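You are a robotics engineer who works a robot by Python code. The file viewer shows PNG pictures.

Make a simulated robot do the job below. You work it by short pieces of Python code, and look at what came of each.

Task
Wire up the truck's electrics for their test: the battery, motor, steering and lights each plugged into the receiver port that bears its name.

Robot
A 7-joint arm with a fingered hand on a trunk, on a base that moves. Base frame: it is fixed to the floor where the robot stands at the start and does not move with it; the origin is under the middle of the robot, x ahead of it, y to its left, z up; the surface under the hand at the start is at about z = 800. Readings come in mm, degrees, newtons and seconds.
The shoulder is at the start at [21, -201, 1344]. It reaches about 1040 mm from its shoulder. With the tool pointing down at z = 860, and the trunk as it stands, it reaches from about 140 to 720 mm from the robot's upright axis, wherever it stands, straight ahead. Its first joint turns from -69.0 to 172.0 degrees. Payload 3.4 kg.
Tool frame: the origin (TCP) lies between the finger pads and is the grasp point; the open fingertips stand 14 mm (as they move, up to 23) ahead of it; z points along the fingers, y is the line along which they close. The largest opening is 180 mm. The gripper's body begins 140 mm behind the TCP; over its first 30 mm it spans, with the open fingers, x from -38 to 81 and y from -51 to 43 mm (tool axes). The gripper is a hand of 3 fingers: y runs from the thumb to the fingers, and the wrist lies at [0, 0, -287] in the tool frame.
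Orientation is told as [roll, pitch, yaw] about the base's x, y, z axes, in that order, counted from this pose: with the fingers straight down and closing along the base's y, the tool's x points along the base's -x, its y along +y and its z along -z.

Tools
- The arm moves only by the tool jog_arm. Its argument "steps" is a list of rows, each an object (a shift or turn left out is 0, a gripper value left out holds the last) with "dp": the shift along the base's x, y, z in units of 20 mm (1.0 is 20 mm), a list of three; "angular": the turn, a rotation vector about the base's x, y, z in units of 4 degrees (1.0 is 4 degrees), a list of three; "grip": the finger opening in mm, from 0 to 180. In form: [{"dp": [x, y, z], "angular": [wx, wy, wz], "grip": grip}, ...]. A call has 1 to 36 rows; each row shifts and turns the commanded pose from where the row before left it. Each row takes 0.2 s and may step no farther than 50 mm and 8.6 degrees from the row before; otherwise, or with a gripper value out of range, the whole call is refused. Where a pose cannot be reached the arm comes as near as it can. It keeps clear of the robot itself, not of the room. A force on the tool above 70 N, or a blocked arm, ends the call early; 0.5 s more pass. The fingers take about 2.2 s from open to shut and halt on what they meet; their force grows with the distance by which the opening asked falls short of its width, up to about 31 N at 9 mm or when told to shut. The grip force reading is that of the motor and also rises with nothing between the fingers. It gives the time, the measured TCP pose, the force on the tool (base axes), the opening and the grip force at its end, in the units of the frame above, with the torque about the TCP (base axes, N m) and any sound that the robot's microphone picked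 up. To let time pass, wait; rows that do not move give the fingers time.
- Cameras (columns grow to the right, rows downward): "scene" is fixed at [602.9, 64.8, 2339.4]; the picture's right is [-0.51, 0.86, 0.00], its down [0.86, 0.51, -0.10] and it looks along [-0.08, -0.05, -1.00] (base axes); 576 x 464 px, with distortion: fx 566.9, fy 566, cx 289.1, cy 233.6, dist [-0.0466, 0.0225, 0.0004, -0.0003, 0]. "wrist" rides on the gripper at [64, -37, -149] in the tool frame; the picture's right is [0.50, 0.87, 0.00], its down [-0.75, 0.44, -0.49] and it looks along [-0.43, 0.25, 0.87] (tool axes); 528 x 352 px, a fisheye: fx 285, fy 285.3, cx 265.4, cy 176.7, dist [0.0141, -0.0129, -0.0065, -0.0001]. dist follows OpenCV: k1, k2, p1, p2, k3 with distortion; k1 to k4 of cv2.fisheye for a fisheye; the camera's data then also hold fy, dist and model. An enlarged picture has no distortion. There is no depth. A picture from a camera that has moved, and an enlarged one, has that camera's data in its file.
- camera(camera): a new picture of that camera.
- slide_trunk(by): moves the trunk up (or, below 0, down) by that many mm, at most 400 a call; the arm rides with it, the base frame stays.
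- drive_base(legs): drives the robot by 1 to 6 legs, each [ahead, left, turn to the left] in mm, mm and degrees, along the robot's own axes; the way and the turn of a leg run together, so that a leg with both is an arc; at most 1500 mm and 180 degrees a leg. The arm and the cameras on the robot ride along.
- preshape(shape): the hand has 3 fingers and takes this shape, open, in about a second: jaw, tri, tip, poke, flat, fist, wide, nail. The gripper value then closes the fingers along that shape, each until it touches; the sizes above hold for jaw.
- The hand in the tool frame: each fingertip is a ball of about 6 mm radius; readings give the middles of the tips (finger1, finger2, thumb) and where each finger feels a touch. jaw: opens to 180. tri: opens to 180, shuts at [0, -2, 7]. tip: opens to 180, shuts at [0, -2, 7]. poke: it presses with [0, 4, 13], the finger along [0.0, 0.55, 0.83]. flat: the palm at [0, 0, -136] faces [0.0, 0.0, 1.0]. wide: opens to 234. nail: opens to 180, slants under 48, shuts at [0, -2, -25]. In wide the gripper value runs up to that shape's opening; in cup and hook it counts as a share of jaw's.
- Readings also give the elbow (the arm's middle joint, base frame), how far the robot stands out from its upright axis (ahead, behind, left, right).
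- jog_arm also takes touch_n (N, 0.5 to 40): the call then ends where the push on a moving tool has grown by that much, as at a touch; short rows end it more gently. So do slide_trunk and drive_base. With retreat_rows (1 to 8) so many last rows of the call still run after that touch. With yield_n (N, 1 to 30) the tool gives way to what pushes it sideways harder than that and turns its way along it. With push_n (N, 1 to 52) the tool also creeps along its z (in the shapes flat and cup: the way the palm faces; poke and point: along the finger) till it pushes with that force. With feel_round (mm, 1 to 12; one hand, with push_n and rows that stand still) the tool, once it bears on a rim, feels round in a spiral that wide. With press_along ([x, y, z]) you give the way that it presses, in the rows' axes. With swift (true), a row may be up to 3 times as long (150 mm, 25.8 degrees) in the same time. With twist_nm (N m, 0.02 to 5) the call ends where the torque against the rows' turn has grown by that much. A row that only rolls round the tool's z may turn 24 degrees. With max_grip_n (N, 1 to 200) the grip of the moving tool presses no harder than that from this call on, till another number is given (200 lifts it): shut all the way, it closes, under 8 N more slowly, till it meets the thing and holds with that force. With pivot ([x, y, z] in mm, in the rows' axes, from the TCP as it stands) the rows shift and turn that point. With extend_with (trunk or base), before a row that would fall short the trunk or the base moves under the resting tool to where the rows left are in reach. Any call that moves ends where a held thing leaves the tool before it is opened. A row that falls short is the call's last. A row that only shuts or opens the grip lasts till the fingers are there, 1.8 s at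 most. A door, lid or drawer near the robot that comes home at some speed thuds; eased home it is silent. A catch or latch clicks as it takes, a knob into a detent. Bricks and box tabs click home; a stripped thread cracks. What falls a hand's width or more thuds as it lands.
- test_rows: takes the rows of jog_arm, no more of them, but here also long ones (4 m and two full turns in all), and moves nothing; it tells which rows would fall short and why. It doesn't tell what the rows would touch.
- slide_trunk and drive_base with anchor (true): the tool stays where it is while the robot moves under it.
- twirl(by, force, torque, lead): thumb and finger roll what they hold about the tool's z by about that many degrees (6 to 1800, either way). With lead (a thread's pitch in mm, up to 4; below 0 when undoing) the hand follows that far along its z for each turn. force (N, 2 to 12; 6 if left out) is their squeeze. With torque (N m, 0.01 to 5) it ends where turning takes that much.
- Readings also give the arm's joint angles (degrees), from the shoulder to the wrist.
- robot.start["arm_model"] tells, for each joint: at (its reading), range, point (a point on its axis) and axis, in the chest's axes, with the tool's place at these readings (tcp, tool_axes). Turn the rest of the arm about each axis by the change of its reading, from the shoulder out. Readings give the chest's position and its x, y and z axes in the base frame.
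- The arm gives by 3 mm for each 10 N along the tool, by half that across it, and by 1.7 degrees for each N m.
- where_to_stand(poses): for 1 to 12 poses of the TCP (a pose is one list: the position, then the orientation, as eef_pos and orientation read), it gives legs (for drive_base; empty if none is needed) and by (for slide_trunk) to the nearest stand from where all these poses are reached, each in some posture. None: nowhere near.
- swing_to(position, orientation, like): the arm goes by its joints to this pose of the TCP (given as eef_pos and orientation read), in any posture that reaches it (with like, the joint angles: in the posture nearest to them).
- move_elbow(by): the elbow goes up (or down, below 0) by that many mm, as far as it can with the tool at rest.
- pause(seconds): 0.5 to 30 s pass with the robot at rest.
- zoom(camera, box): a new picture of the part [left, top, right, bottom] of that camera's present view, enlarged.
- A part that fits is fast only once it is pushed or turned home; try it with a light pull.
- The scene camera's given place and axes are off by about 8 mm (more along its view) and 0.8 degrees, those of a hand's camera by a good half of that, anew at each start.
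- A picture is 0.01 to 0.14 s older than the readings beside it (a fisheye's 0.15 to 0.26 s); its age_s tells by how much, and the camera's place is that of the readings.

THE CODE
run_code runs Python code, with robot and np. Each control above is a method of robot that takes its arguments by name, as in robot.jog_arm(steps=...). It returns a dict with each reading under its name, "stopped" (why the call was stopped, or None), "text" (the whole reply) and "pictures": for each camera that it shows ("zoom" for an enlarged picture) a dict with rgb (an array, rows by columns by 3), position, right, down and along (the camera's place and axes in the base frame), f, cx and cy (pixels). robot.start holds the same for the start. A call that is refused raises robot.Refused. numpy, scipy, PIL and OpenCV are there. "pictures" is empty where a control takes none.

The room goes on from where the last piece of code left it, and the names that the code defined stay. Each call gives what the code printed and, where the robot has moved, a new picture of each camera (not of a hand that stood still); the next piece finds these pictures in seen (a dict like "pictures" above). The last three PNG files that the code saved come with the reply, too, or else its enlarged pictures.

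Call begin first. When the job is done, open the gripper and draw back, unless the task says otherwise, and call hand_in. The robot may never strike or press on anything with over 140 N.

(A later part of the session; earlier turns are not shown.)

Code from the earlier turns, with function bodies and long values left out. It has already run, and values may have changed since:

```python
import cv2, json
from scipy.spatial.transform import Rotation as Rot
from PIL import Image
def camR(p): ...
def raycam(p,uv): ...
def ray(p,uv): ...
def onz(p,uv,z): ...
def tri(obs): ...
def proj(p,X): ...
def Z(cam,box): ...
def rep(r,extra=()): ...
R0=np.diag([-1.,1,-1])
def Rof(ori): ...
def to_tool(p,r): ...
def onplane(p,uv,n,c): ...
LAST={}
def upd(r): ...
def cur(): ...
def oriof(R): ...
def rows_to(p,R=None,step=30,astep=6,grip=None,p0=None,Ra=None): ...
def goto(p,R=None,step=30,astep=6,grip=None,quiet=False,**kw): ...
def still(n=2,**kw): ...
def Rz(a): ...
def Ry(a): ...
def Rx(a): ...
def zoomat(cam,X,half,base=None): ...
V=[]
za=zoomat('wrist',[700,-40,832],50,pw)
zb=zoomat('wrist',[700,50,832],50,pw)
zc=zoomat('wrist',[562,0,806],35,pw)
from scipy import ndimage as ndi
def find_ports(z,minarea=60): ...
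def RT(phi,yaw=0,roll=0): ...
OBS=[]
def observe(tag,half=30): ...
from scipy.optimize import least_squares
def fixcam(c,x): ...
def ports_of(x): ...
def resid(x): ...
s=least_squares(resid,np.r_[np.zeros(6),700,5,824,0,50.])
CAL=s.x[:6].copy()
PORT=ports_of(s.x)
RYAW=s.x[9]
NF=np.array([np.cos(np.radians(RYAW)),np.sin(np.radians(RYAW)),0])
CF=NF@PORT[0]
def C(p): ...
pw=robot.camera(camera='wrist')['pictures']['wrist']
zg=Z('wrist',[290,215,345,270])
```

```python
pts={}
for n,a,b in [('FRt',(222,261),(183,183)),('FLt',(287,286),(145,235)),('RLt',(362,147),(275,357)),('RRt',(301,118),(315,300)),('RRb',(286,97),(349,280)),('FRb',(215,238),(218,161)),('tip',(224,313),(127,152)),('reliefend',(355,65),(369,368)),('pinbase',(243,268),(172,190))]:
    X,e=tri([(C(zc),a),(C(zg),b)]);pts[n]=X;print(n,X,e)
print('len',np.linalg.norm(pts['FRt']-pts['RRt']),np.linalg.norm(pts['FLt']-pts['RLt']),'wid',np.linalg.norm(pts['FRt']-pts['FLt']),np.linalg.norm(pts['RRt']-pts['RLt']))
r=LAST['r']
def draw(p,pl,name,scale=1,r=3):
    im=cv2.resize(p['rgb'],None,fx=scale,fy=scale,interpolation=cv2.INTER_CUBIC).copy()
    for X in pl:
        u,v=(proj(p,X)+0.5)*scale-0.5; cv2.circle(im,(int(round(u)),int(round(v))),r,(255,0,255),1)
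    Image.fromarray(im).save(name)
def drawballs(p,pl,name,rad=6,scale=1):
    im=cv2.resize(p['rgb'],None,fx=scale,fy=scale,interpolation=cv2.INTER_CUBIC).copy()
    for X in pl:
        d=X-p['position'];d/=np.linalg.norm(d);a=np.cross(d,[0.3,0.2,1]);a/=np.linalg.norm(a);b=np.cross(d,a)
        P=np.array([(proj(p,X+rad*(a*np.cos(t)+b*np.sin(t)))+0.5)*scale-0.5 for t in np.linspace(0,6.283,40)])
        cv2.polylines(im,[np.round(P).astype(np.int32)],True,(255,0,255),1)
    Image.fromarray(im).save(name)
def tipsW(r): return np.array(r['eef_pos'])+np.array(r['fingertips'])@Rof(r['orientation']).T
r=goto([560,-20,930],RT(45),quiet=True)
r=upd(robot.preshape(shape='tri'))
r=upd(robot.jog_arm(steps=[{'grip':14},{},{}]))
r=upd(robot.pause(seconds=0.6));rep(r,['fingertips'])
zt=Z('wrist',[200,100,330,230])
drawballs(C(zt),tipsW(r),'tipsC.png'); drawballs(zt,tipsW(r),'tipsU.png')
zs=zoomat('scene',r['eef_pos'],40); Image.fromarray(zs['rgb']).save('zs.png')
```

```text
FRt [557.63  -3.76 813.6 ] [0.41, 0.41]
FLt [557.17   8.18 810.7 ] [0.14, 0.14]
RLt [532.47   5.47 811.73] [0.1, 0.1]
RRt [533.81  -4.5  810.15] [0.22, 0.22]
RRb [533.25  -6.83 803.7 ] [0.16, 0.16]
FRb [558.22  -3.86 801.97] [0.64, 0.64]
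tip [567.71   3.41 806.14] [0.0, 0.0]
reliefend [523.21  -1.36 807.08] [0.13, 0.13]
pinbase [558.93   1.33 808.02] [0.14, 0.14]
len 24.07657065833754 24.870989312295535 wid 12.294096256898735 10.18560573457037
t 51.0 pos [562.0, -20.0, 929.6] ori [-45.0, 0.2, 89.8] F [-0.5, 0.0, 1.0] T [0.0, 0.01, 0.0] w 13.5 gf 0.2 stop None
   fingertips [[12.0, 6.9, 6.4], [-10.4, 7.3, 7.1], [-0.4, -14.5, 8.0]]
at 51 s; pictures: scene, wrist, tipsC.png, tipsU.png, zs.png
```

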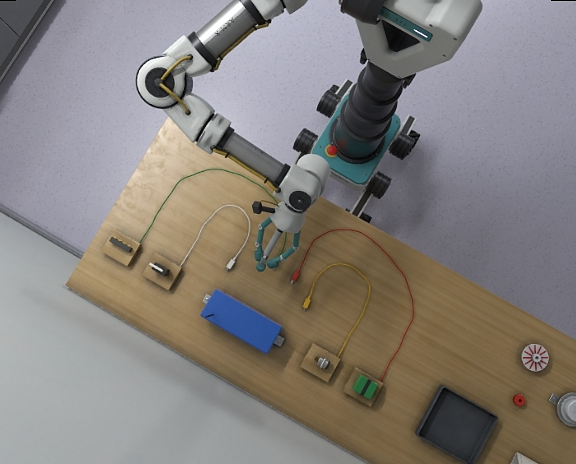

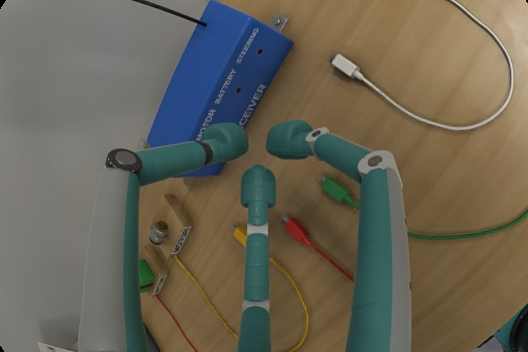

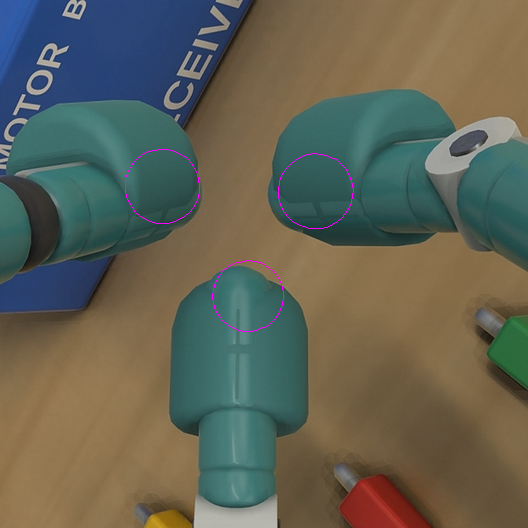

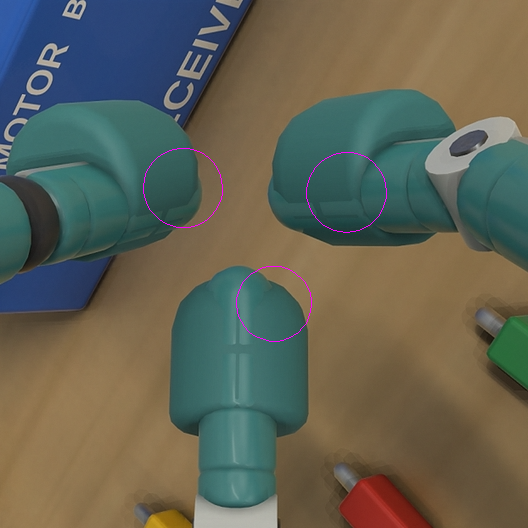

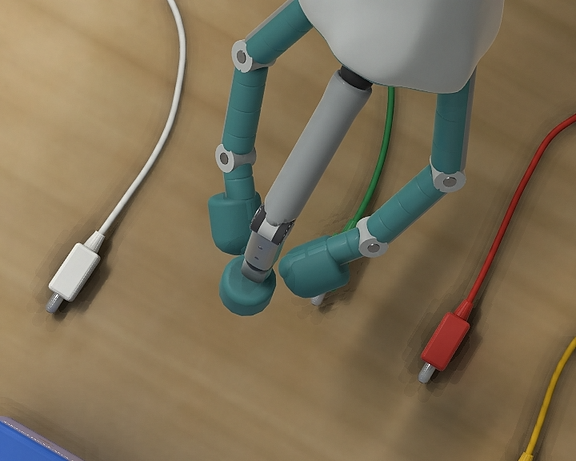

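```python
r=upd(robot.jog_arm(steps=[{'grip':30},{}]))
r=goto([612,-35,850],RT(45))
r=goto([612,-35,832],RT(45),step=10)
print(tipsW(r))
r=upd(robot.jog_arm(steps=[{'dp':[0,0,-0.05]} for _ in range(24)],touch_n=2.5))
print(r['text']);print(tipsW(r))
zt=Z('wrist',[180,80,350,250])
```

```text
t 53.4 pos [610.1, -34.8, 848.9] ori [-45.0, 0.2, 89.8] F [-0.1, 0.3, 1.2] T [-0.01, -0.01, 0.02] w 28.8 gf 0.1 stop None
t 54.4 pos [611.9, -35.8, 830.8] ori [-45.2, 0.0, 90.3] F [0.3, 1.3, 0.6] T [0.0, -0.02, 0.0] w 28.8 gf 0.0 stop None
[[609.5  -54.31 817.78]
 [609.08 -16.61 818.7 ]
 [632.09 -35.89 840.06]]
time_s: 58.1
eef_pos: [612.2, -33.8, 819.8]
orientation: [-45.2, 0.0, 90.2]
ft_force: [-0.4, 0.3, 1.9]
torque: [-0.01, 0.03, -0.02]
width: 28.4
grasp_force: 0.0
shape: tri
fingertips: [[18.1, 10.1, 7.3], [-18.3, 9.8, 6.5], [0.2, -20.8, 7.8]]
touch: [[15.3, 13.2, 14.3], [-16.6, 13.3, 14.8], -]
joint angles: [69.3, 25.4, -105.2, 96.6, -162.1, 67.1, 96.9]
elbow: [353.4, -339.8, 1206.1]
joints allow a turn about the tool's z of: [80.0, -310.0]
trunk travel left (down, up): [-451.0, 92.0]
robot x, y, heading: [-1.2, 2.2, 0.1]
stands out: [642.0, 256.0, 239.0, 417.0]
chest position: [4.7, -4.3, 1344.0]
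chest axes: [[1.0, 0.0, -0.0071], [0.0, 1.0, 0.003], [0.0071, -0.003, 1.0]]
stopped in row 16: the force on the tool changed by as much as was asked; the commanded pose now lies on the row's line, as far along as the tool got
[[610.33 -51.91 807.49]
 [609.84 -15.51 808.27]
 [632.39 -33.93 829.06]]
at 58 s; pictures: scene, wrist, 110_zoom.png
```

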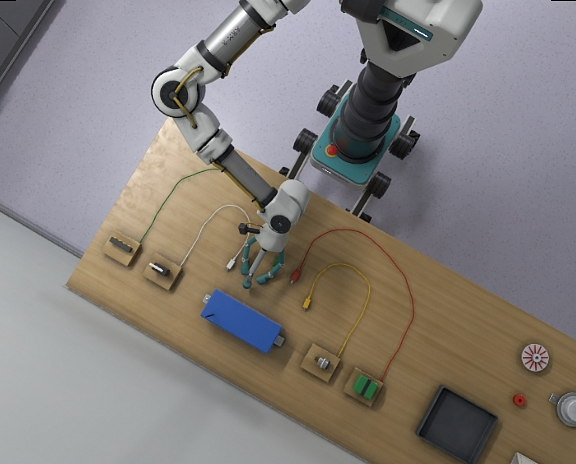

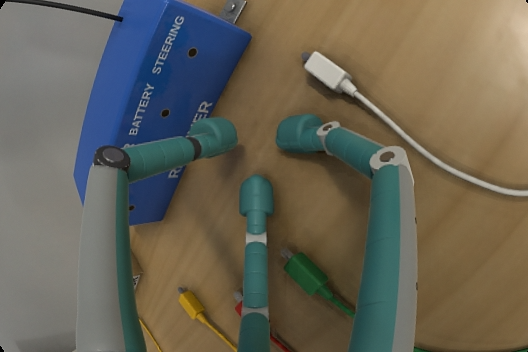

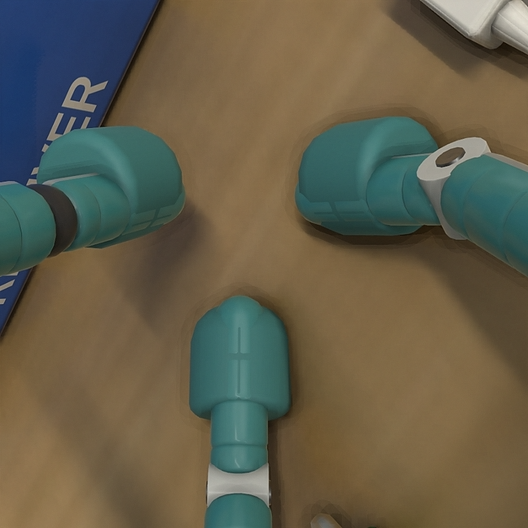

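```python
r=goto([600,-35,880],RT(45),quiet=True)
r=goto([480,-60,1060],RT(45))
j=np.array(r['joint angles']);print(j)
like=list(j[:4])+[j[4]+180,-j[5],j[6]-180]
print(like)
try:
    r=upd(robot.swing_to(position=[480,-60,1060],orientation=list(oriof(RT(45))),like=[float(a) for a in like]))
    print(r['text'])
except robot.Refused as e: print('refused',e)
```

```text
t 62.2 pos [481.0, -59.9, 1060.7] ori [-44.8, 0.0, 90.0] F [-0.1, 0.6, 0.0] T [-0.02, 0.0, 0.01] w 29.1 gf 0.1 stop None
[  87.9   35.6  -93.8  135.6 -139.3   95.8   98.7]
[np.float64(87.9), np.float64(35.6), np.float64(-93.8), np.float64(135.6), np.float64(40.69999999999999), np.float64(-95.8), np.float64(-81.3)]
time_s: 68.0
eef_pos: [480.7, -59.7, 1060.6]
orientation: [-45.0, -0.2, 89.9]
ft_force: [0.0, -0.1, 1.2]
torque: [0.0, -0.04, 0.02]
width: 29.1
grasp_force: 0.0
shape: tri
fingertips: [[19.4, 10.5, 6.7], [-19.4, 11.1, 7.1], [-0.6, -22.3, 7.6]]
joint angles: [38.4, 29.7, -71.4, 143.8, 2.4, -113.6, -105.1]
elbow: [244.1, -366.8, 1075.9]
trunk travel left (down, up): [-451.0, 92.0]
robot x, y, heading: [-1.2, 2.2, 0.1]
stands out: [509.0, 256.0, 239.0, 447.0]
chest position: [4.2, -5.2, 1343.0]
chest axes: [[1.0, 0.0, -0.0066], [0.0, 1.0, 0.0033], [0.0066, -0.0033, 1.0]]
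at 68 s; pictures: scene, wrist
```

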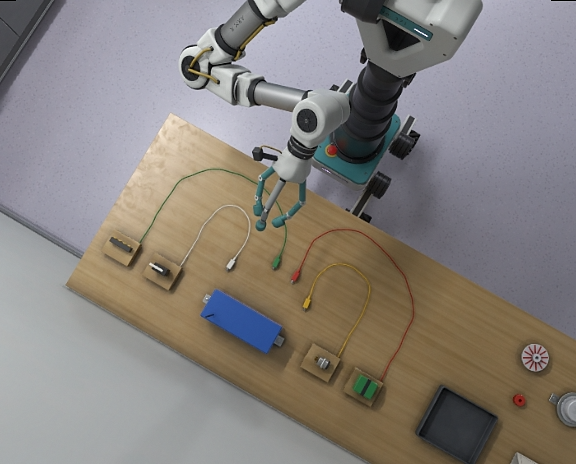

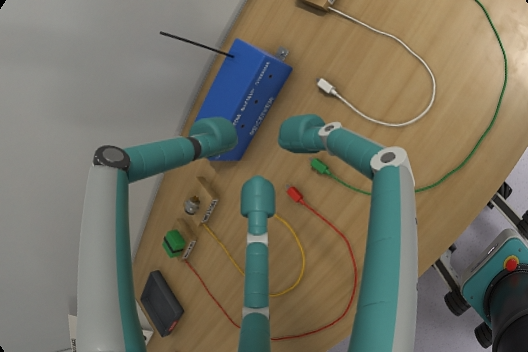

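```python
r=goto([560,0,950],RT(55),grip=100); print(r['joint angles'],r['elbow'])
r=upd(robot.move_elbow(by=80)); rep(r,['joint angles','elbow'])
r=goto([570,20,900],RT(55)); print(r['joint angles'],r['elbow'])
_obs=observe
def observe(tag,half=30):
    r=upd(robot.pause(seconds=0.7))
    pw=robot.camera(camera='wrist')['pictures']['wrist']
    got=[]
    for i,P in enumerate(PORT):
        u,v=proj(C(pw),P)
        if not(12<u<516 and 12<v<340): continue
        z=zoomat('wrist',P,half,C(pw))
        c=find_ports(z)
        if not c: continue
        e=proj(C(z),P); d=[np.hypot(q[0]-e[0],q[1]-e[1]) for q in c]; j=int(np.argmin(d))
        mm=d[j]/z['f']*np.linalg.norm(P-z['position'])
        if mm<10:
            OBS.append(dict(tag=tag,i=i,cam={k:v for k,v in z.items() if k!='rgb'},uv=c[j][:2],ev=c[j][2:],pos=np.array(r['eef_pos']),ori=np.array(r['orientation'])))
            got.append((i,(onplane(C(z),c[j][:2],NF,CF)-P).round(1).tolist()))
    V.append((tag,pw,r)); print(tag,got,r['eef_pos'],r['orientation'],r['joint angles'])
    return pw
pw=observe('h')
zr1=zoomat('wrist',[553,62,807],26,C(pw)); zy1=zoomat('wrist',[600,122,807],26,C(pw))
```

```text
t 69.5 pos [560.2, 0.4, 951.1] ori [-54.9, 0.2, 90.1] F [-1.2, 0.4, 1.2] T [-0.04, 0.02, 0.02] w 101.1 gf 0.0 stop None
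[35.1, 25.9, -81.3, 117.2, -16.2, -88.9, -98.1] [230.1, -340.5, 1050.4]
t 70.8 pos [559.9, 0.9, 950.7] ori [-55.0, 0.0, 90.1] F [-0.2, 0.4, -0.3] T [0.04, -0.02, 0.0] w 101.1 gf 0.0 stop None
   joint angles [54.5, 28.6, -102.1, 119.1, -6.6, -91.2, -79.7]
   elbow [303.3, -359.4, 1135.0]
t 71.9 pos [569.0, 19.6, 898.9] ori [-54.9, -0.1, 90.1] F [-0.1, 0.8, 0.1] T [0.01, 0.03, -0.01] w 101.1 gf 0.0 stop None
[51.7, 25.0, -103.7, 109.9, -9.3, -86.4, -77.1] [302.5, -336.3, 1116.2]
h [(0, [0.0, -0.4, 0.8]), (1, [0.0, -0.3, 0.6]), (2, [0.0, -0.4, 0.5]), (3, [0.0, -0.5, 0.4])] [569.0, 19.8, 898.9] [-55.0, 0.0, 90.2] [51.7, 25.0, -103.7, 110.0, -9.3, -86.3, -77.1]
at 73 s; pictures: scene, wrist, 124_zoom.png, 125_zoom.png, 126_zoom.png
```

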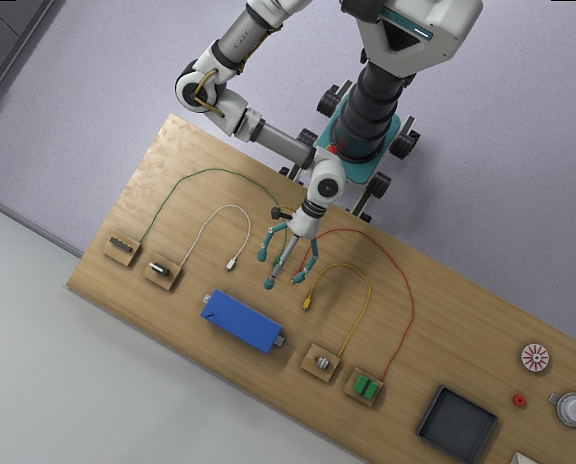

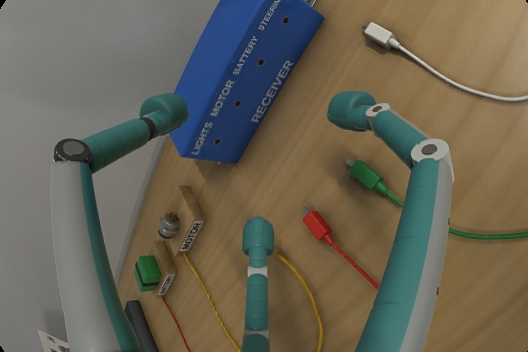

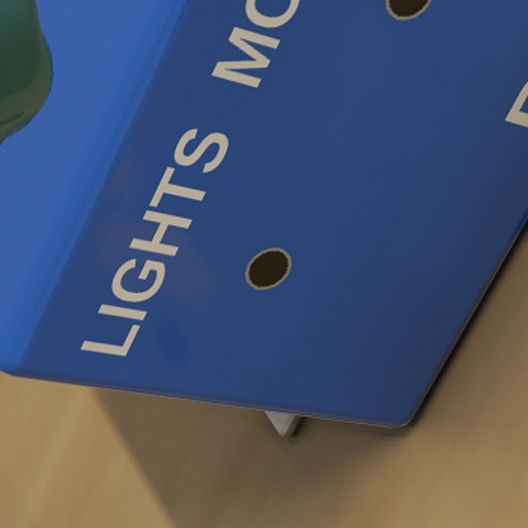

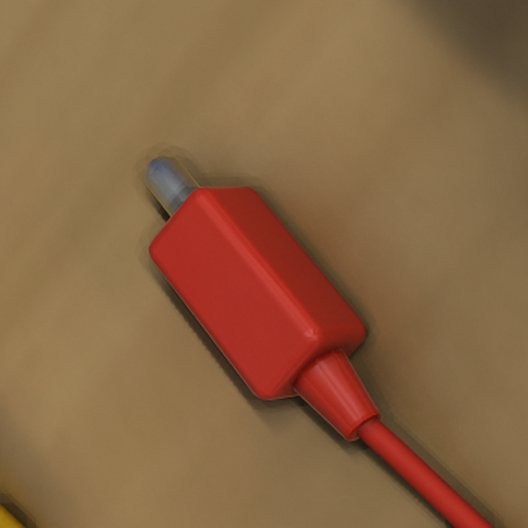

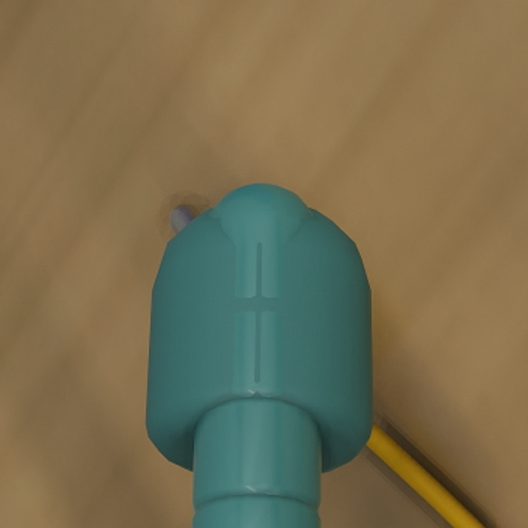

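```python
r=goto([610,30,880],RT(55),quiet=True)
pw=observe('i')
zr2=zoomat('wrist',[553,62,807],30,C(pw)); zy2=zoomat('wrist',[600,122,807],26,C(pw))
r=upd(robot.jog_arm(steps=[{'grip':12},{}]))
r=goto([650,5,851],RT(55,RYAW))
print(tipsW(r))
r=upd(robot.jog_arm(steps=[{'dp':[0.05,0,0]} for _ in range(30)],touch_n=2.5))
print(r['text']);print(tipsW(r), CF-tipsW(r)@NF)
zt=Z('wrist',[180,80,350,250])
zs=zoomat('scene',r['eef_pos'],40)
r=goto([650,5,851],RT(55,RYAW))
```

```text
i [(0, [0.0, -0.3, 0.4]), (1, [0.0, -0.3, 0.3]), (2, [0.0, -0.4, 0.2]), (3, [0.0, -0.5, 0.0])] [610.4, 28.7, 880.6] [-55.0, -0.1, 89.6] [52.4, 22.1, -102.5, 101.2, -7.6, -80.6, -76.9]
t 77.5 pos [650.5, 3.7, 851.1] ori [-55.0, 0.4, 91.9] F [-0.6, 0.7, -0.7] T [-0.01, 0.01, -0.04] w 11.6 gf 0.1 stop None
[[652.63  -8.19 843.38]
 [651.96  13.79 842.08]
 [663.77   3.98 856.46]]
time_s: 82.0
eef_pos: [666.2, 5.5, 851.3]
orientation: [-55.0, 0.4, 91.9]
ft_force: [-4.2, -0.8, 0.2]
torque: [0.03, 0.0, -0.02]
width: 11.4
grasp_force: 0.1
shape: tri
fingertips: [[11.9, 5.4, 5.9], [-10.1, 6.3, 6.6], [0.3, -11.2, 7.3]]
touch: [-, -, [1.8, -12.0, 13.5]]
joint angles: [54.5, 23.2, -103.7, 91.5, -6.9, -67.9, -76.4]
elbow: [316.7, -324.1, 1123.1]
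joints allow a turn about the tool's z of: [240.0, -130.0]
trunk travel left (down, up): [-450.0, 92.0]
robot x, y, heading: [-1.3, 2.2, 0.1]
stands out: [687.0, 256.0, 239.0, 403.0]
chest position: [5.3, -3.5, 1344.1]
chest axes: [[1.0, 0.0, -0.007], [0.0, 1.0, 0.003], [0.007, -0.003, 1.0]]
stopped in row 20: the force on the tool changed by as much as was asked; the commanded pose now lies on the row's line, as far along as the tool got
[[668.33  -6.39 843.58]
 [667.66  15.59 842.28]
 [678.61   5.65 856.29]] [17.12 17.15  6.5 ]
t 83.3 pos [651.5, 5.3, 848.3] ori [-55.1, -0.3, 91.8] F [0.0, 0.0, 0.4] T [0.02, -0.04, 0.01] w 12.8 gf 0.1 stop None
at 83 s; pictures: scene, wrist, 136_zoom.png, 140_zoom.png, 142_zoom.png
```

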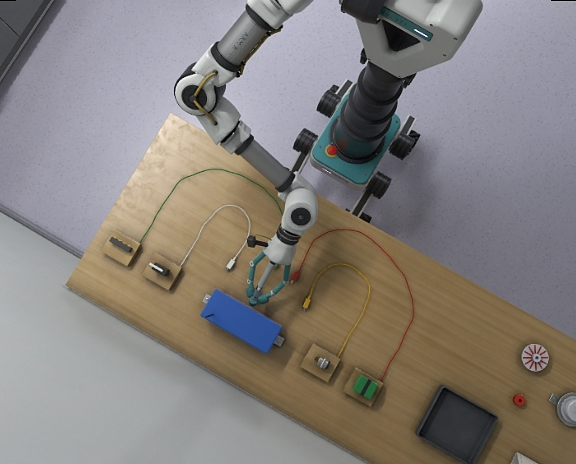

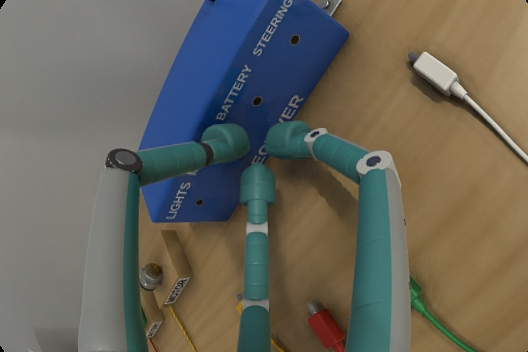

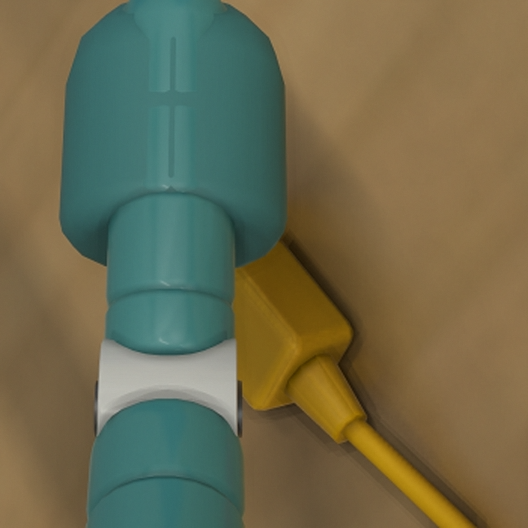

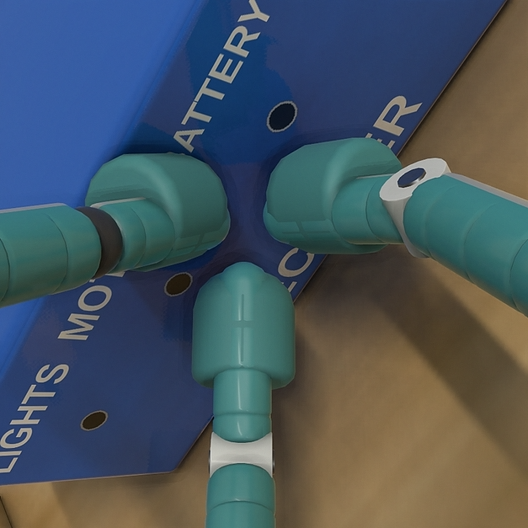

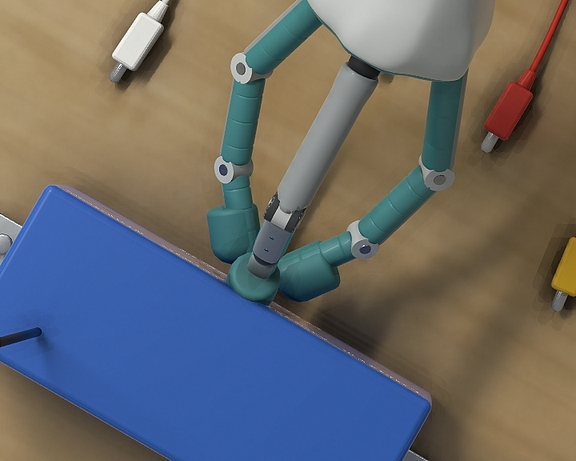

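```python
from scipy.spatial import ConvexHull
def fib(n):
    i=np.arange(n)+.5;ph=np.arccos(1-2*i/n);th=np.pi*(1+5**.5)*i
    return np.c_[np.cos(th)*np.sin(ph),np.sin(th)*np.sin(ph),np.cos(ph)]
SP=fib(120);TT=np.linspace(0,2*np.pi,32,endpoint=False)
DIM=dict(L=25.,W=12.5,H=11.5,rr=1.3,rl=10.,r1=3.8,r2=2.5,pl=10.,pr=2.6)
def parts(D):
    rr=D['rr']
    cs=np.array([[u,v,w] for u in(-rr,-D['L']+rr) for v in(-D['W']/2+rr,D['W']/2-rr) for w in(-D['H']/2+rr,D['H']/2-rr)])
    box=(cs[:,None]+SP[None]*rr).reshape(-1,3)
    circ=lambda u,r:np.c_[np.full(32,u),r*np.cos(TT),r*np.sin(TT)]
    rel=np.r_[circ(-D['L'],D['r1']),circ(-D['L']-D['rl'],D['r2'])]
    pin=np.r_[circ(0,D['pr']),SP*D['pr']+[D['pl']-D['pr'],0,0]]
    return box,rel,pin
def projN(p,X):
    c=(X-p['position'])@camR(p)
    return np.c_[p['f']*c[:,0]/c[:,2]+p['cx'],p['f']*c[:,1]/c[:,2]+p['cy']]
def hulls(p,t,R,D):
    out=[]
    for P in parts(D):
        q=projN(p,P@R.T+t); out.append((q,ConvexHull(q)))
    return out
def sd(h,pts): return (pts@h[1].equations[:,:2].T+h[1].equations[:,2]).max(1)
def colmask(im,col):
    g=cv2.GaussianBlur(im.astype(np.float32),(0,0),0.8);R_,G,B=g[...,0],g[...,1],g[...,2];S=g.sum(2)+1
    if col=='red': return (R_/S>0.55)&(R_>45)
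    if col=='green': return (G/S>0.455)&(B/S<0.33)&(G>35)
    if col=='yellow': return (B/S<0.15)&(G/S>0.33)&(R_>60)
    if col=='white': return (B/S>0.285)&(B/S<0.345)&(R_/S>0.32)&(S>270)
    if col=='teal': return (R_/S<0.27)&(np.abs(G-B)/S<0.07)
def contour(z,col,seed):
    m=colmask(z['rgb'],col); m=ndi.binary_opening(m,iterations=2); m=ndi.binary_fill_holes(m)
    lab,n=ndi.label(m); ys,xs=np.nonzero(m)
    sz=ndi.sum(m,lab,range(1,n+1)); keep=np.isin(lab,1+np.nonzero(sz>250)[0])
    cs,_=cv2.findContours(keep.astype(np.uint8),cv2.RETR_EXTERNAL,cv2.CHAIN_APPROX_NONE)
    pts=np.concatenate([c[:,0] for c in cs]).astype(float)
    sm=cv2.GaussianBlur(keep.astype(np.float32),(0,0),2);gy,gx=np.gradient(sm)
    I=pts.astype(int);n_=-np.c_[gx[I[:,1],I[:,0]],gy[I[:,1],I[:,0]]];n_/=np.linalg.norm(n_,axis=1,keepdims=True)+1e-9
    pts=pts+0.5*n_
    teal=ndi.binary_dilation(ndi.binary_opening(colmask(z['rgb'],'teal'),iterations=2),iterations=7)
    ok=~teal[I[:,1],I[:,0]]&(I[:,0]>2)&(I[:,1]>2)&(I[:,0]<m.shape[1]-3)&(I[:,1]<m.shape[0]-3)
    return pts[ok][::3]
def overlay(p,t,R,D,name,pts=None,extra=()):
    im=cv2.resize(p['rgb'],None,fx=1.5,fy=1.5,interpolation=cv2.INTER_CUBIC).copy()
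    f=lambda q:np.round(((q+.5)*1.5-.5)*8).astype(np.int32)
    for q,h in hulls(p,t,R,D): cv2.polylines(im,[f(q[h.vertices])],True,(0,255,255),1,cv2.LINE_AA,3)
    cs=np.array([[u,v,w] for u in(-.4,-D['L']+.4) for v in(-D['W']/2+.4,D['W']/2-.4) for w in(-D['H']/2+.4,D['H']/2-.4)])
    for q in f(projN(p,cs@R.T+t)): cv2.circle(im,tuple(int(a) for a in q),16,(255,255,255),1,cv2.LINE_AA,3)
    if pts is not None:
        for q in f(pts): cv2.circle(im,tuple(int(a) for a in q),4,(255,0,255),-1,cv2.LINE_AA,3)
    for X in extra:
        q=f(projN(p,np.array([X])))[0]; cv2.drawMarker(im,(int(q[0]/8),int(q[1]/8)),(255,255,0),cv2.MARKER_CROSS,12,1)
    Image.fromarray(im).save(name)
def silres(p,pts,t,R,D):
    H=hulls(p,t,R,D); d=np.minimum(sd(H[0],pts),sd(H[1],pts))
    return d/p['f']*np.linalg.norm(t-p['position'])
def pinres(p,pts,t,R,D):
    H=hulls(p,t,R,D); return sd(H[2],np.array(pts,float))/p['f']*np.linalg.norm(t-p['position'])
TZ=800.7
views=[('green',zc,0),('green',zg,0),('red',zr1,1),('red',zr2,1)]
cons=[contour(z,c,None) for c,z,k in views]
pinpts=[[(217,300),(221,312),(229,316),(238,310),(250,293),(223,283)],[(123,160),(126,150),(137,146),(152,152),(170,169),(140,180)],[(146,170),(151,160),(162,156),(173,161),(186,176),(156,194)],None]
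keys=['L','W','H','rr','rl','r1','r2','pl','pr']
def unpack(x):
    D=dict(zip(keys,x[:9])); P=[]
    for i in range(4):
        a=x[9+3*i:12+3*i]; P.append((np.array([a[0],a[1],TZ+D['H']/2]),Rz(a[2])))
    return D,P
def rs(x):
    D,P=unpack(x);out=[]
    for (c,z,k),pts,(t,R),pp in zip(views,cons,P,pinpts):
        out.append(silres(C(z),pts,t,R,D))
        if pp: out.append(2*pinres(C(z),pp,t,R,D))
    out.append([x[11]-x[14],x[17]-x[20]])
    return np.concatenate(out)
x0=np.r_[[DIM[k] for k in keys],558,2,4,558,2,4,564,62,-4,564,62,-4]
for fs in(1.0,0.2):
    s2=least_squares(rs,x0,loss='cauchy',f_scale=fs,diff_step=None,x_scale=1);x0=s2.x
D,P=unpack(x0);print({k:round(v,2) for k,v in D.items()},x0[9:])
for i in(1,2,3): overlay(C(views[i][1]),*P[i],D,f'o{i}.png',cons[i])
```

```text
{'L': np.float64(24.68), 'W': np.float64(11.29), 'H': np.float64(12.58), 'rr': np.float64(0.0), 'rl': np.float64(29.72), 'r1': np.float64(3.42), 'r2': np.float64(-0.0), 'pl': np.float64(10.15), 'pr': np.float64(2.22)} [557.45   2.04   5.7  557.63   1.74   5.64 562.73  64.96   1.82 562.91  64.38   0.48]
at 83 s; pictures: o1.png, o2.png, o3.png
```

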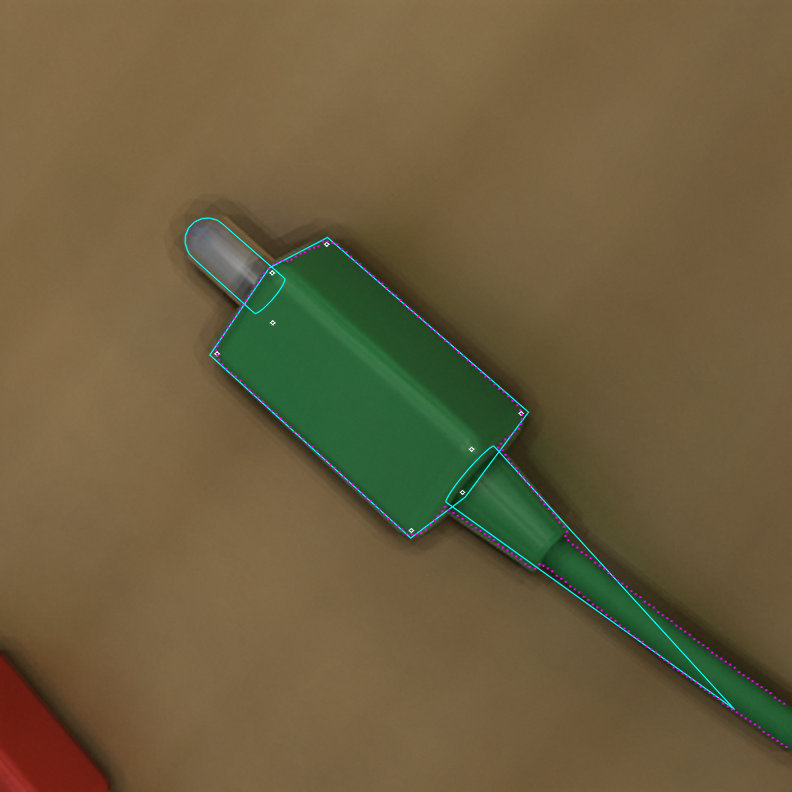

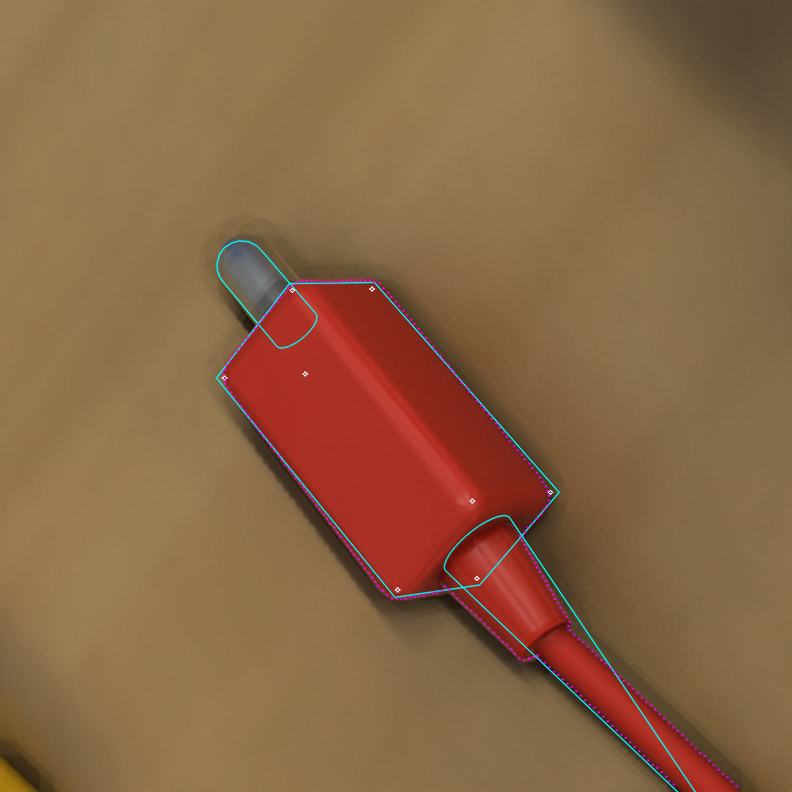

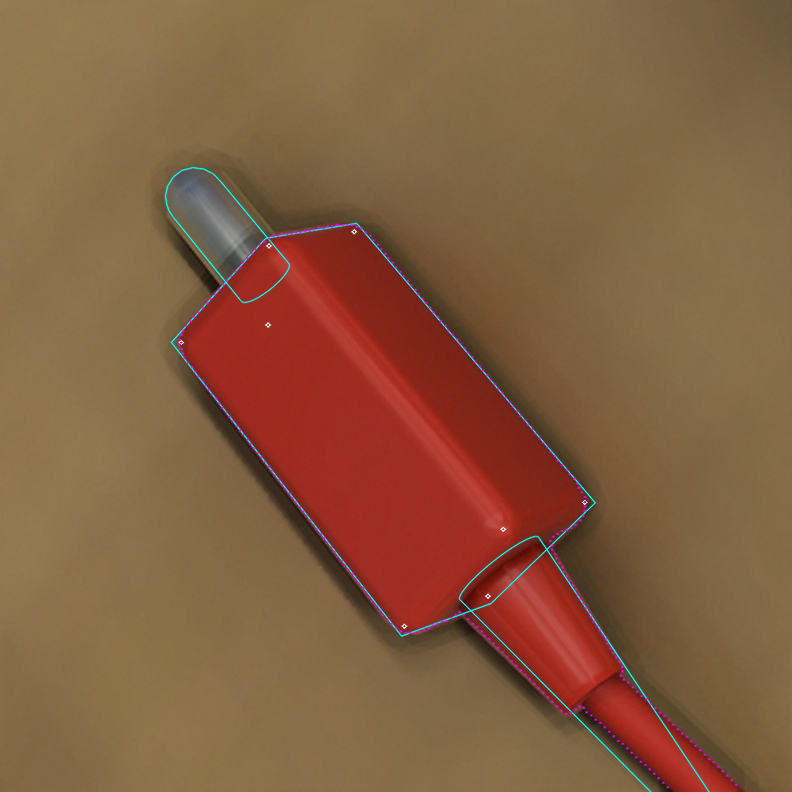

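```python
_contour=contour
def contour(z,col,X):
    pts=_contour(z,col,None)
    ppm=z['f']/np.linalg.norm(np.array(X)-z['position'])
    m=ndi.binary_fill_holes(ndi.binary_opening(colmask(z['rgb'],col),iterations=2))
    core=ndi.distance_transform_edt(m)>2.3*ppm
    lab,n=ndi.label(core)
    if n>1:
        u,v=proj(z,X);cm=np.array(ndi.center_of_mass(core,lab,range(1,n+1)));sz=ndi.sum(core,lab,range(1,n+1))
        core=lab==1+np.argmax(sz/(1+(np.hypot(cm[:,1]-u,cm[:,0]-v)/(10*ppm))**2))
    dd=ndi.distance_transform_edt(~core);I=np.clip(np.round(pts).astype(int),0,[m.shape[1]-1,m.shape[0]-1])
    return pts[dd[I[:,1],I[:,0]]<3.2*ppm]
cons=[contour(C(z),c,X) for (c,z,k),X in zip(views,[[545,0,807]]*2+[[550,64,807]]*2)]
def rs2(x): return np.r_[rs(x),(x[3]-1.5)*3,(x[4]-9)*3,(x[1]-x[2])*3]
x0=np.r_[25.5,12.6,12.6,1.5,9,3.8,2.5,10,2.3,x0[9:]]
for fs in(0.5,0.2):
    s2=least_squares(rs2,x0,loss='cauchy',f_scale=fs);x0=s2.x
D,P=unpack(x0);print({k:round(float(v),2) for k,v in D.items()},x0[9:])
for i in(2,3): overlay(C(views[i][1]),*P[i],D,f'o{i}.png',cons[i])
```

```text
{'L': 24.6, 'W': 11.28, 'H': 12.61, 'rr': 0.0, 'rl': 9.88, 'r1': 3.82, 'r2': 2.31, 'pl': 10.24, 'pr': 2.11} [557.44   2.06   5.86 557.63   1.62   5.11 562.73  64.59  -0.35 562.89  64.21  -0.28]
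at 83 s; pictures: o2.png, o3.png
```

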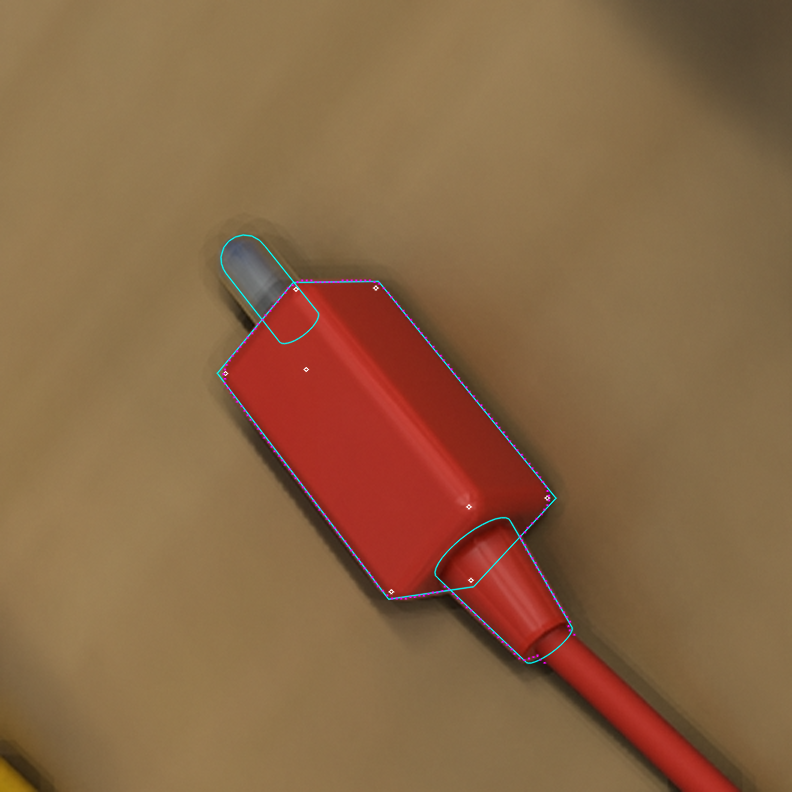

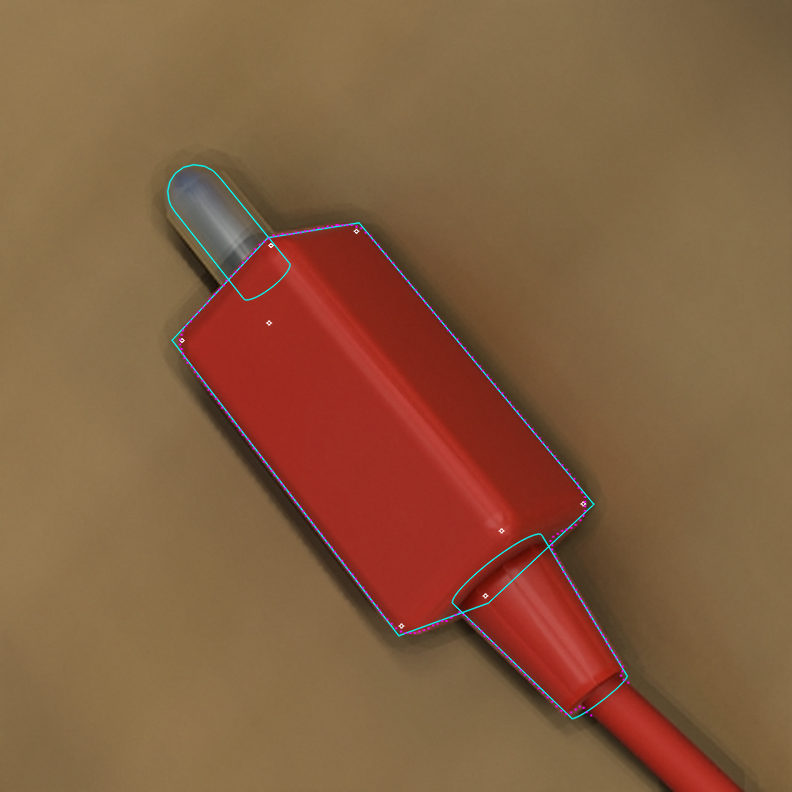

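```python
def rs3(x): return rs(np.r_[x[0],x[1],x[1],1.3,9.3,x[2:]])
y0=np.r_[25.8,12.8,3.8,2.4,10,2.3,x0[9:]]
s2=least_squares(rs3,y0,loss='cauchy',f_scale=0.25);y0=s2.x
D,P=unpack(np.r_[y0[0],y0[1],y0[1],1.3,9.3,y0[2:]]);print({k:round(float(v),2) for k,v in D.items()},y0[6:])
def fit_table(z,col,t0,yaw0,name=None,free=False):
    z=C(z);pts=contour(z,col,np.array(t0)+Rz(yaw0)@[-13,0,0])
    def mk(x): return np.array([x[0],x[1],TZ+D['H']/2]),Rz(x[2])
    x=np.array([t0[0],t0[1],yaw0],float)
    for fs in(2,0.5,0.2): 
        s=least_squares(lambda x:silres(z,pts,*mk(x),D),x,loss='cauchy',f_scale=fs);x=s.x
    if name: overlay(z,*mk(x),D,name,pts)
    print(col,'fit',x,'med',np.median(np.abs(s.fun)).round(2),len(pts))
    return x
def pinchpose(x,phi=55,u=-19.5,z=808.5):
    R=RT(phi,x[2]);c=np.array([x[0],x[1],z])+Rz(x[2])@[u,0,0]
    return c-R@[0,7.2,7],R
xr=np.array([562.8,64.4,-0.3])
p,R=pinchpose(xr);print(p)
r=upd(robot.jog_arm(steps=[{'grip':28},{}]))
r=goto([620,30,870],RT(55),quiet=True)
r=goto(p+[0,0,50],R,quiet=True)
r=goto(p+[0,0,22],R,step=10)
r=upd(robot.pause(seconds=0.7));rep(r,['elbow','joint angles']);print(tipsW(r))
pw=robot.camera(camera='wrist')['pictures']['wrist']
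z=zoomat('wrist',[550,64,807],45,C(pw))
x=fit_table(z,'red',[*xr[:2],807],xr[2],'o1.png')
```

```text
{'L': 25.22, 'W': 12.44, 'H': 12.44, 'rr': 1.3, 'rl': 9.3, 'r1': 3.76, 'r2': 2.4, 'pl': 9.96, 'pr': 2.13} [557.87   1.84   5.38 557.95   1.72   5.15 563.16  64.7   -0.25 563.27  64.31  -0.18]
[541.7   64.51 818.41]
t 87.4 pos [542.6, 66.0, 839.8] ori [-55.0, 0.0, 89.4] F [-0.3, 1.0, -0.3] T [-0.03, 0.01, 0.0] w 28.1 gf 0.2 stop None
t 88.1 pos [542.7, 66.0, 839.7] ori [-54.9, 0.1, 89.5] F [-0.3, 0.5, 0.4] T [0.0, -0.02, -0.01] w 28.1 gf 0.1 stop None
   elbow [287.4, -283.7, 1078.7]
   joint angles [46.7, 16.9, -107.0, 100.0, -13.0, -86.8, -72.4]
[[542.5   48.58 827.66]
 [542.72  83.18 827.66]
 [561.11  66.56 852.67]]
red fit [561.37  64.89  -0.1 ] med 0.07 175
at 88 s; pictures: scene, wrist, o1.png
```

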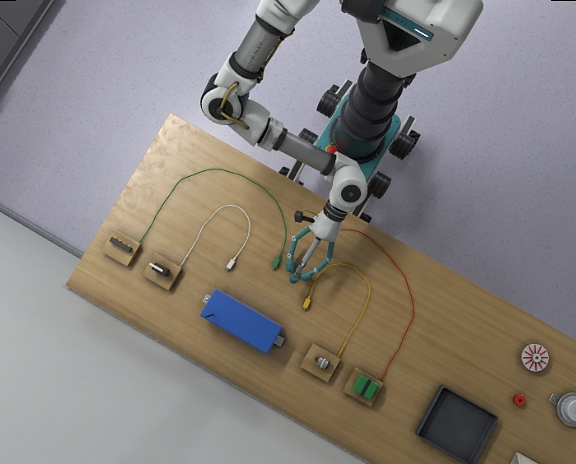

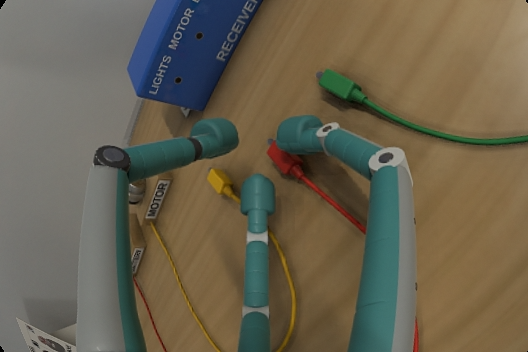

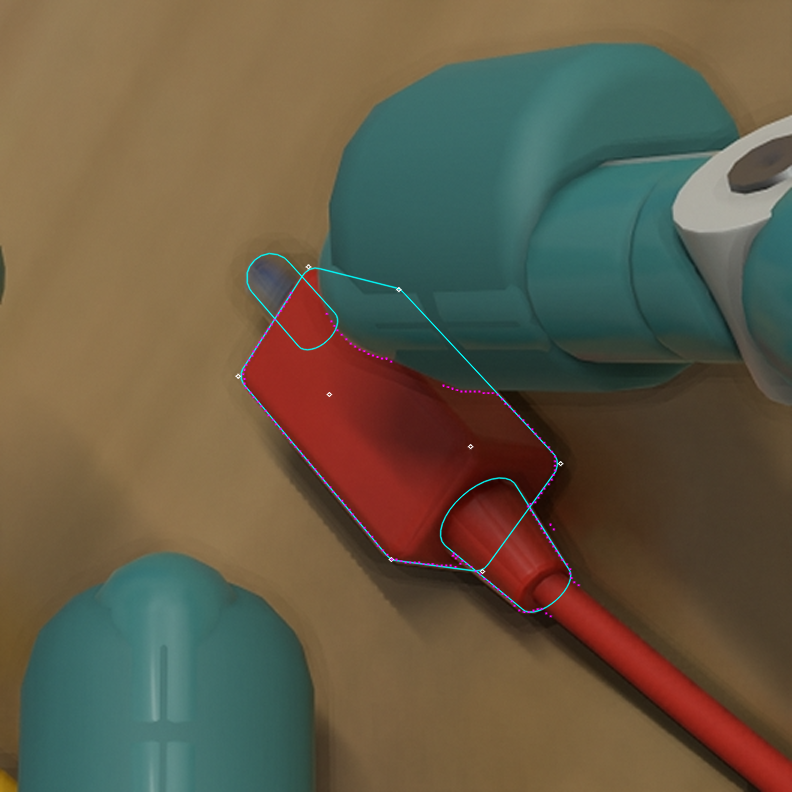

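```python
p,R=pinchpose(x);print(p)
r=goto(p+[0,0,10],R,step=6)
r=upd(robot.jog_arm(steps=[{'dp':[0,0,-0.05]} for _ in range(14)],touch_n=2.0))
rep(r,['touch','fingertips']);print(tipsW(r))
r=upd(robot.pause(seconds=0.6));rep(r,['touch','mean force'])
pw=robot.camera(camera='wrist')['pictures']['wrist']
z=zoomat('wrist',[550,64,807],50,C(pw))
x2=fit_table(z,'red',[*x[:2],807],x[2],'o1.png')
print((tipsW(r)-[x2[0],x2[1],TZ+6.2])@Rz(x2[2]))
```

```text
[540.27  64.93 818.41]
t 88.9 pos [539.0, 64.9, 828.7] ori [-55.3, -0.2, 90.1] F [0.4, 0.7, 0.1] T [0.02, 0.0, 0.0] w 28.1 gf 0.1 stop None
t 92.0 pos [539.7, 64.8, 819.5] ori [-55.3, -0.2, 90.1] F [-0.7, 0.2, 2.8] T [-0.01, -0.02, 0.01] w 27.8 gf 0.2 stop stopped in row 13: the force on the tool changed by as much as was asked; the commanded pose now lies on the row's line, as far along as the tool got
   touch [[24.3, 17.3, 8.5], [-21.6, 16.7, 9.2], None]
   fingertips [[17.9, 8.2, 7.3], [-18.3, 9.6, 7.9], [-0.7, -21.2, 7.6]]
[[541.06  46.94 808.54]
 [540.7   83.14 807.17]
 [558.02  65.49 832.61]]
t 92.6 pos [539.9, 65.0, 819.7] ori [-55.4, -0.2, 90.0] F [-0.5, -1.0, 2.5] T [-0.02, 0.01, 0.04] w 28.1 gf 0.1 stop None
   touch [[24.0, 18.0, 7.2], [-21.8, 16.0, 8.8], None]
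   mean force [-0.08, 0.03, 3.13]
red fit [563.03  66.64  -0.25] med 0.05 185
[[-23.54 -18.6    0.57]
 [-22.6   14.9    1.03]
 [ -4.83  -1.01  25.94]]
at 93 s; pictures: scene, wrist, o1.png
```

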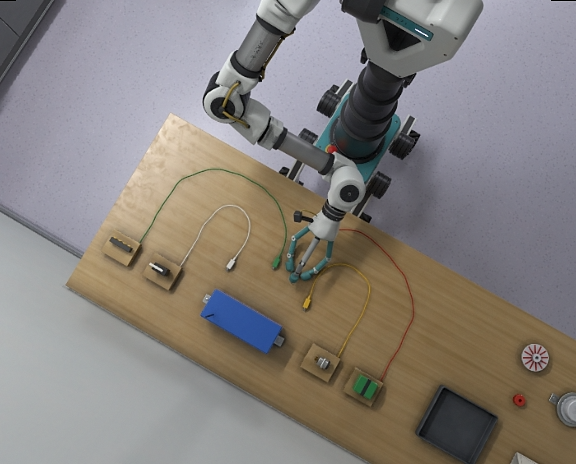

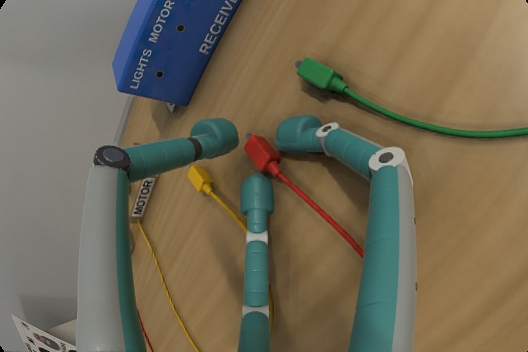

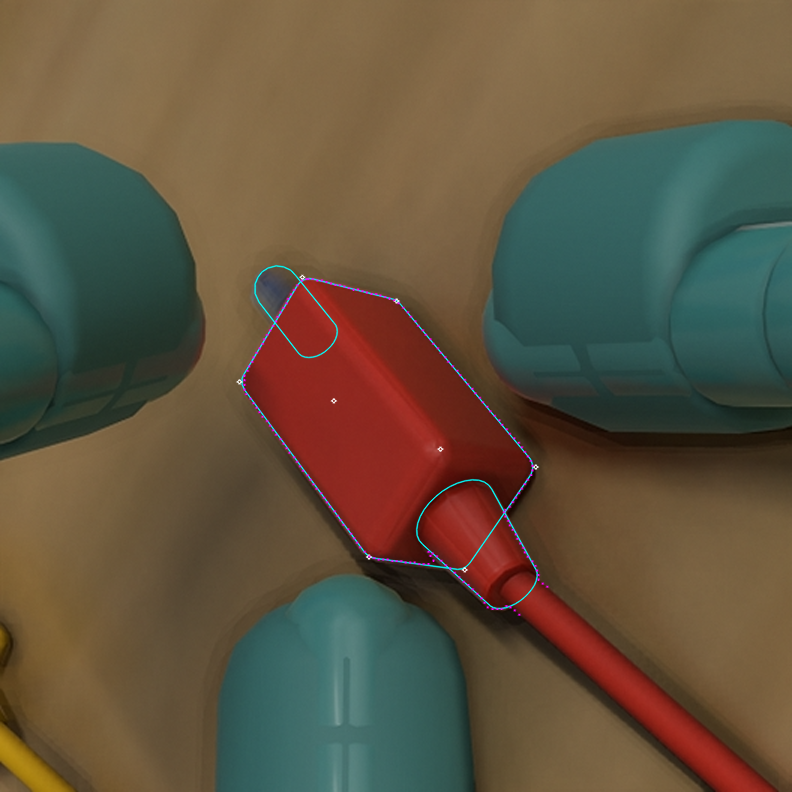

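```python
def jog(d=(0,0,0),a=(0,0,0),n=1,grip=None,tail=0,**kw):
    rows=[{'dp':list(np.array(d,float)/n/20),'angular':list(np.array(a,float)/n/4)} for _ in range(n)]
    if grip is not None:
        for w in rows: w['grip']=grip
    return upd(robot.jog_arm(steps=rows+[{} for _ in range(tail)],**kw))
r=jog([0,0,2]);r=jog([2.3,1.5,0],tail=1)
r=jog(grip=20,tail=1);rep(r,['touch','fingertips'])
r=jog([0,0,-6],n=8,touch_n=1.5);rep(r,['touch','fingertips'])
r=jog(grip=0,tail=4,max_grip_n=25);rep(r,['touch','fingertips','mean force'])
pw=robot.camera(camera='wrist')['pictures']['wrist']
z=zoomat('wrist',[550,64,807],50,C(pw))
```

```text
t 95.6 pos [541.4, 66.6, 821.0] ori [-55.3, -0.2, 89.9] F [-0.9, 1.0, -0.3] T [0.03, 0.03, -0.02] w 19.6 gf 0.1 stop None
   touch None
   fingertips [[13.7, 8.8, 7.8], [-14.5, 8.1, 7.2], [0.1, -15.7, 7.3]]
t 97.5 pos [542.1, 66.6, 817.4] ori [-55.3, -0.2, 89.9] F [0.9, 0.0, 2.1] T [0.01, -0.01, 0.0] w 19.7 gf 0.1 stop stopped in row 7: the force on the tool changed by as much as was asked; the commanded pose now lies on the row's line, as far along as the tool got
   touch [[20.6, 15.6, 7.3], [-21.0, 16.2, 7.6], None]
   fingertips [[14.4, 7.7, 6.8], [-13.6, 7.7, 6.8], [0.1, -15.7, 7.3]]
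t 99.5 pos [542.1, 64.9, 818.8] ori [-55.5, -0.1, 90.0] F [0.4, -1.1, 2.9] T [0.01, -0.07, -0.02] w 7.8 gf 25.4 stop None
   touch [[6.9, 4.1, 6.0], [-5.6, 4.9, 6.2], [-0.1, 1.9, 7.0]]
   fingertips [[10.5, 3.8, 5.4], [-9.2, 4.7, 6.1], [-0.2, 0.3, 3.6]]
   mean force [0.64, 0.01, 1.73]
at 99 s; pictures: scene, wrist, 165_zoom.png
```

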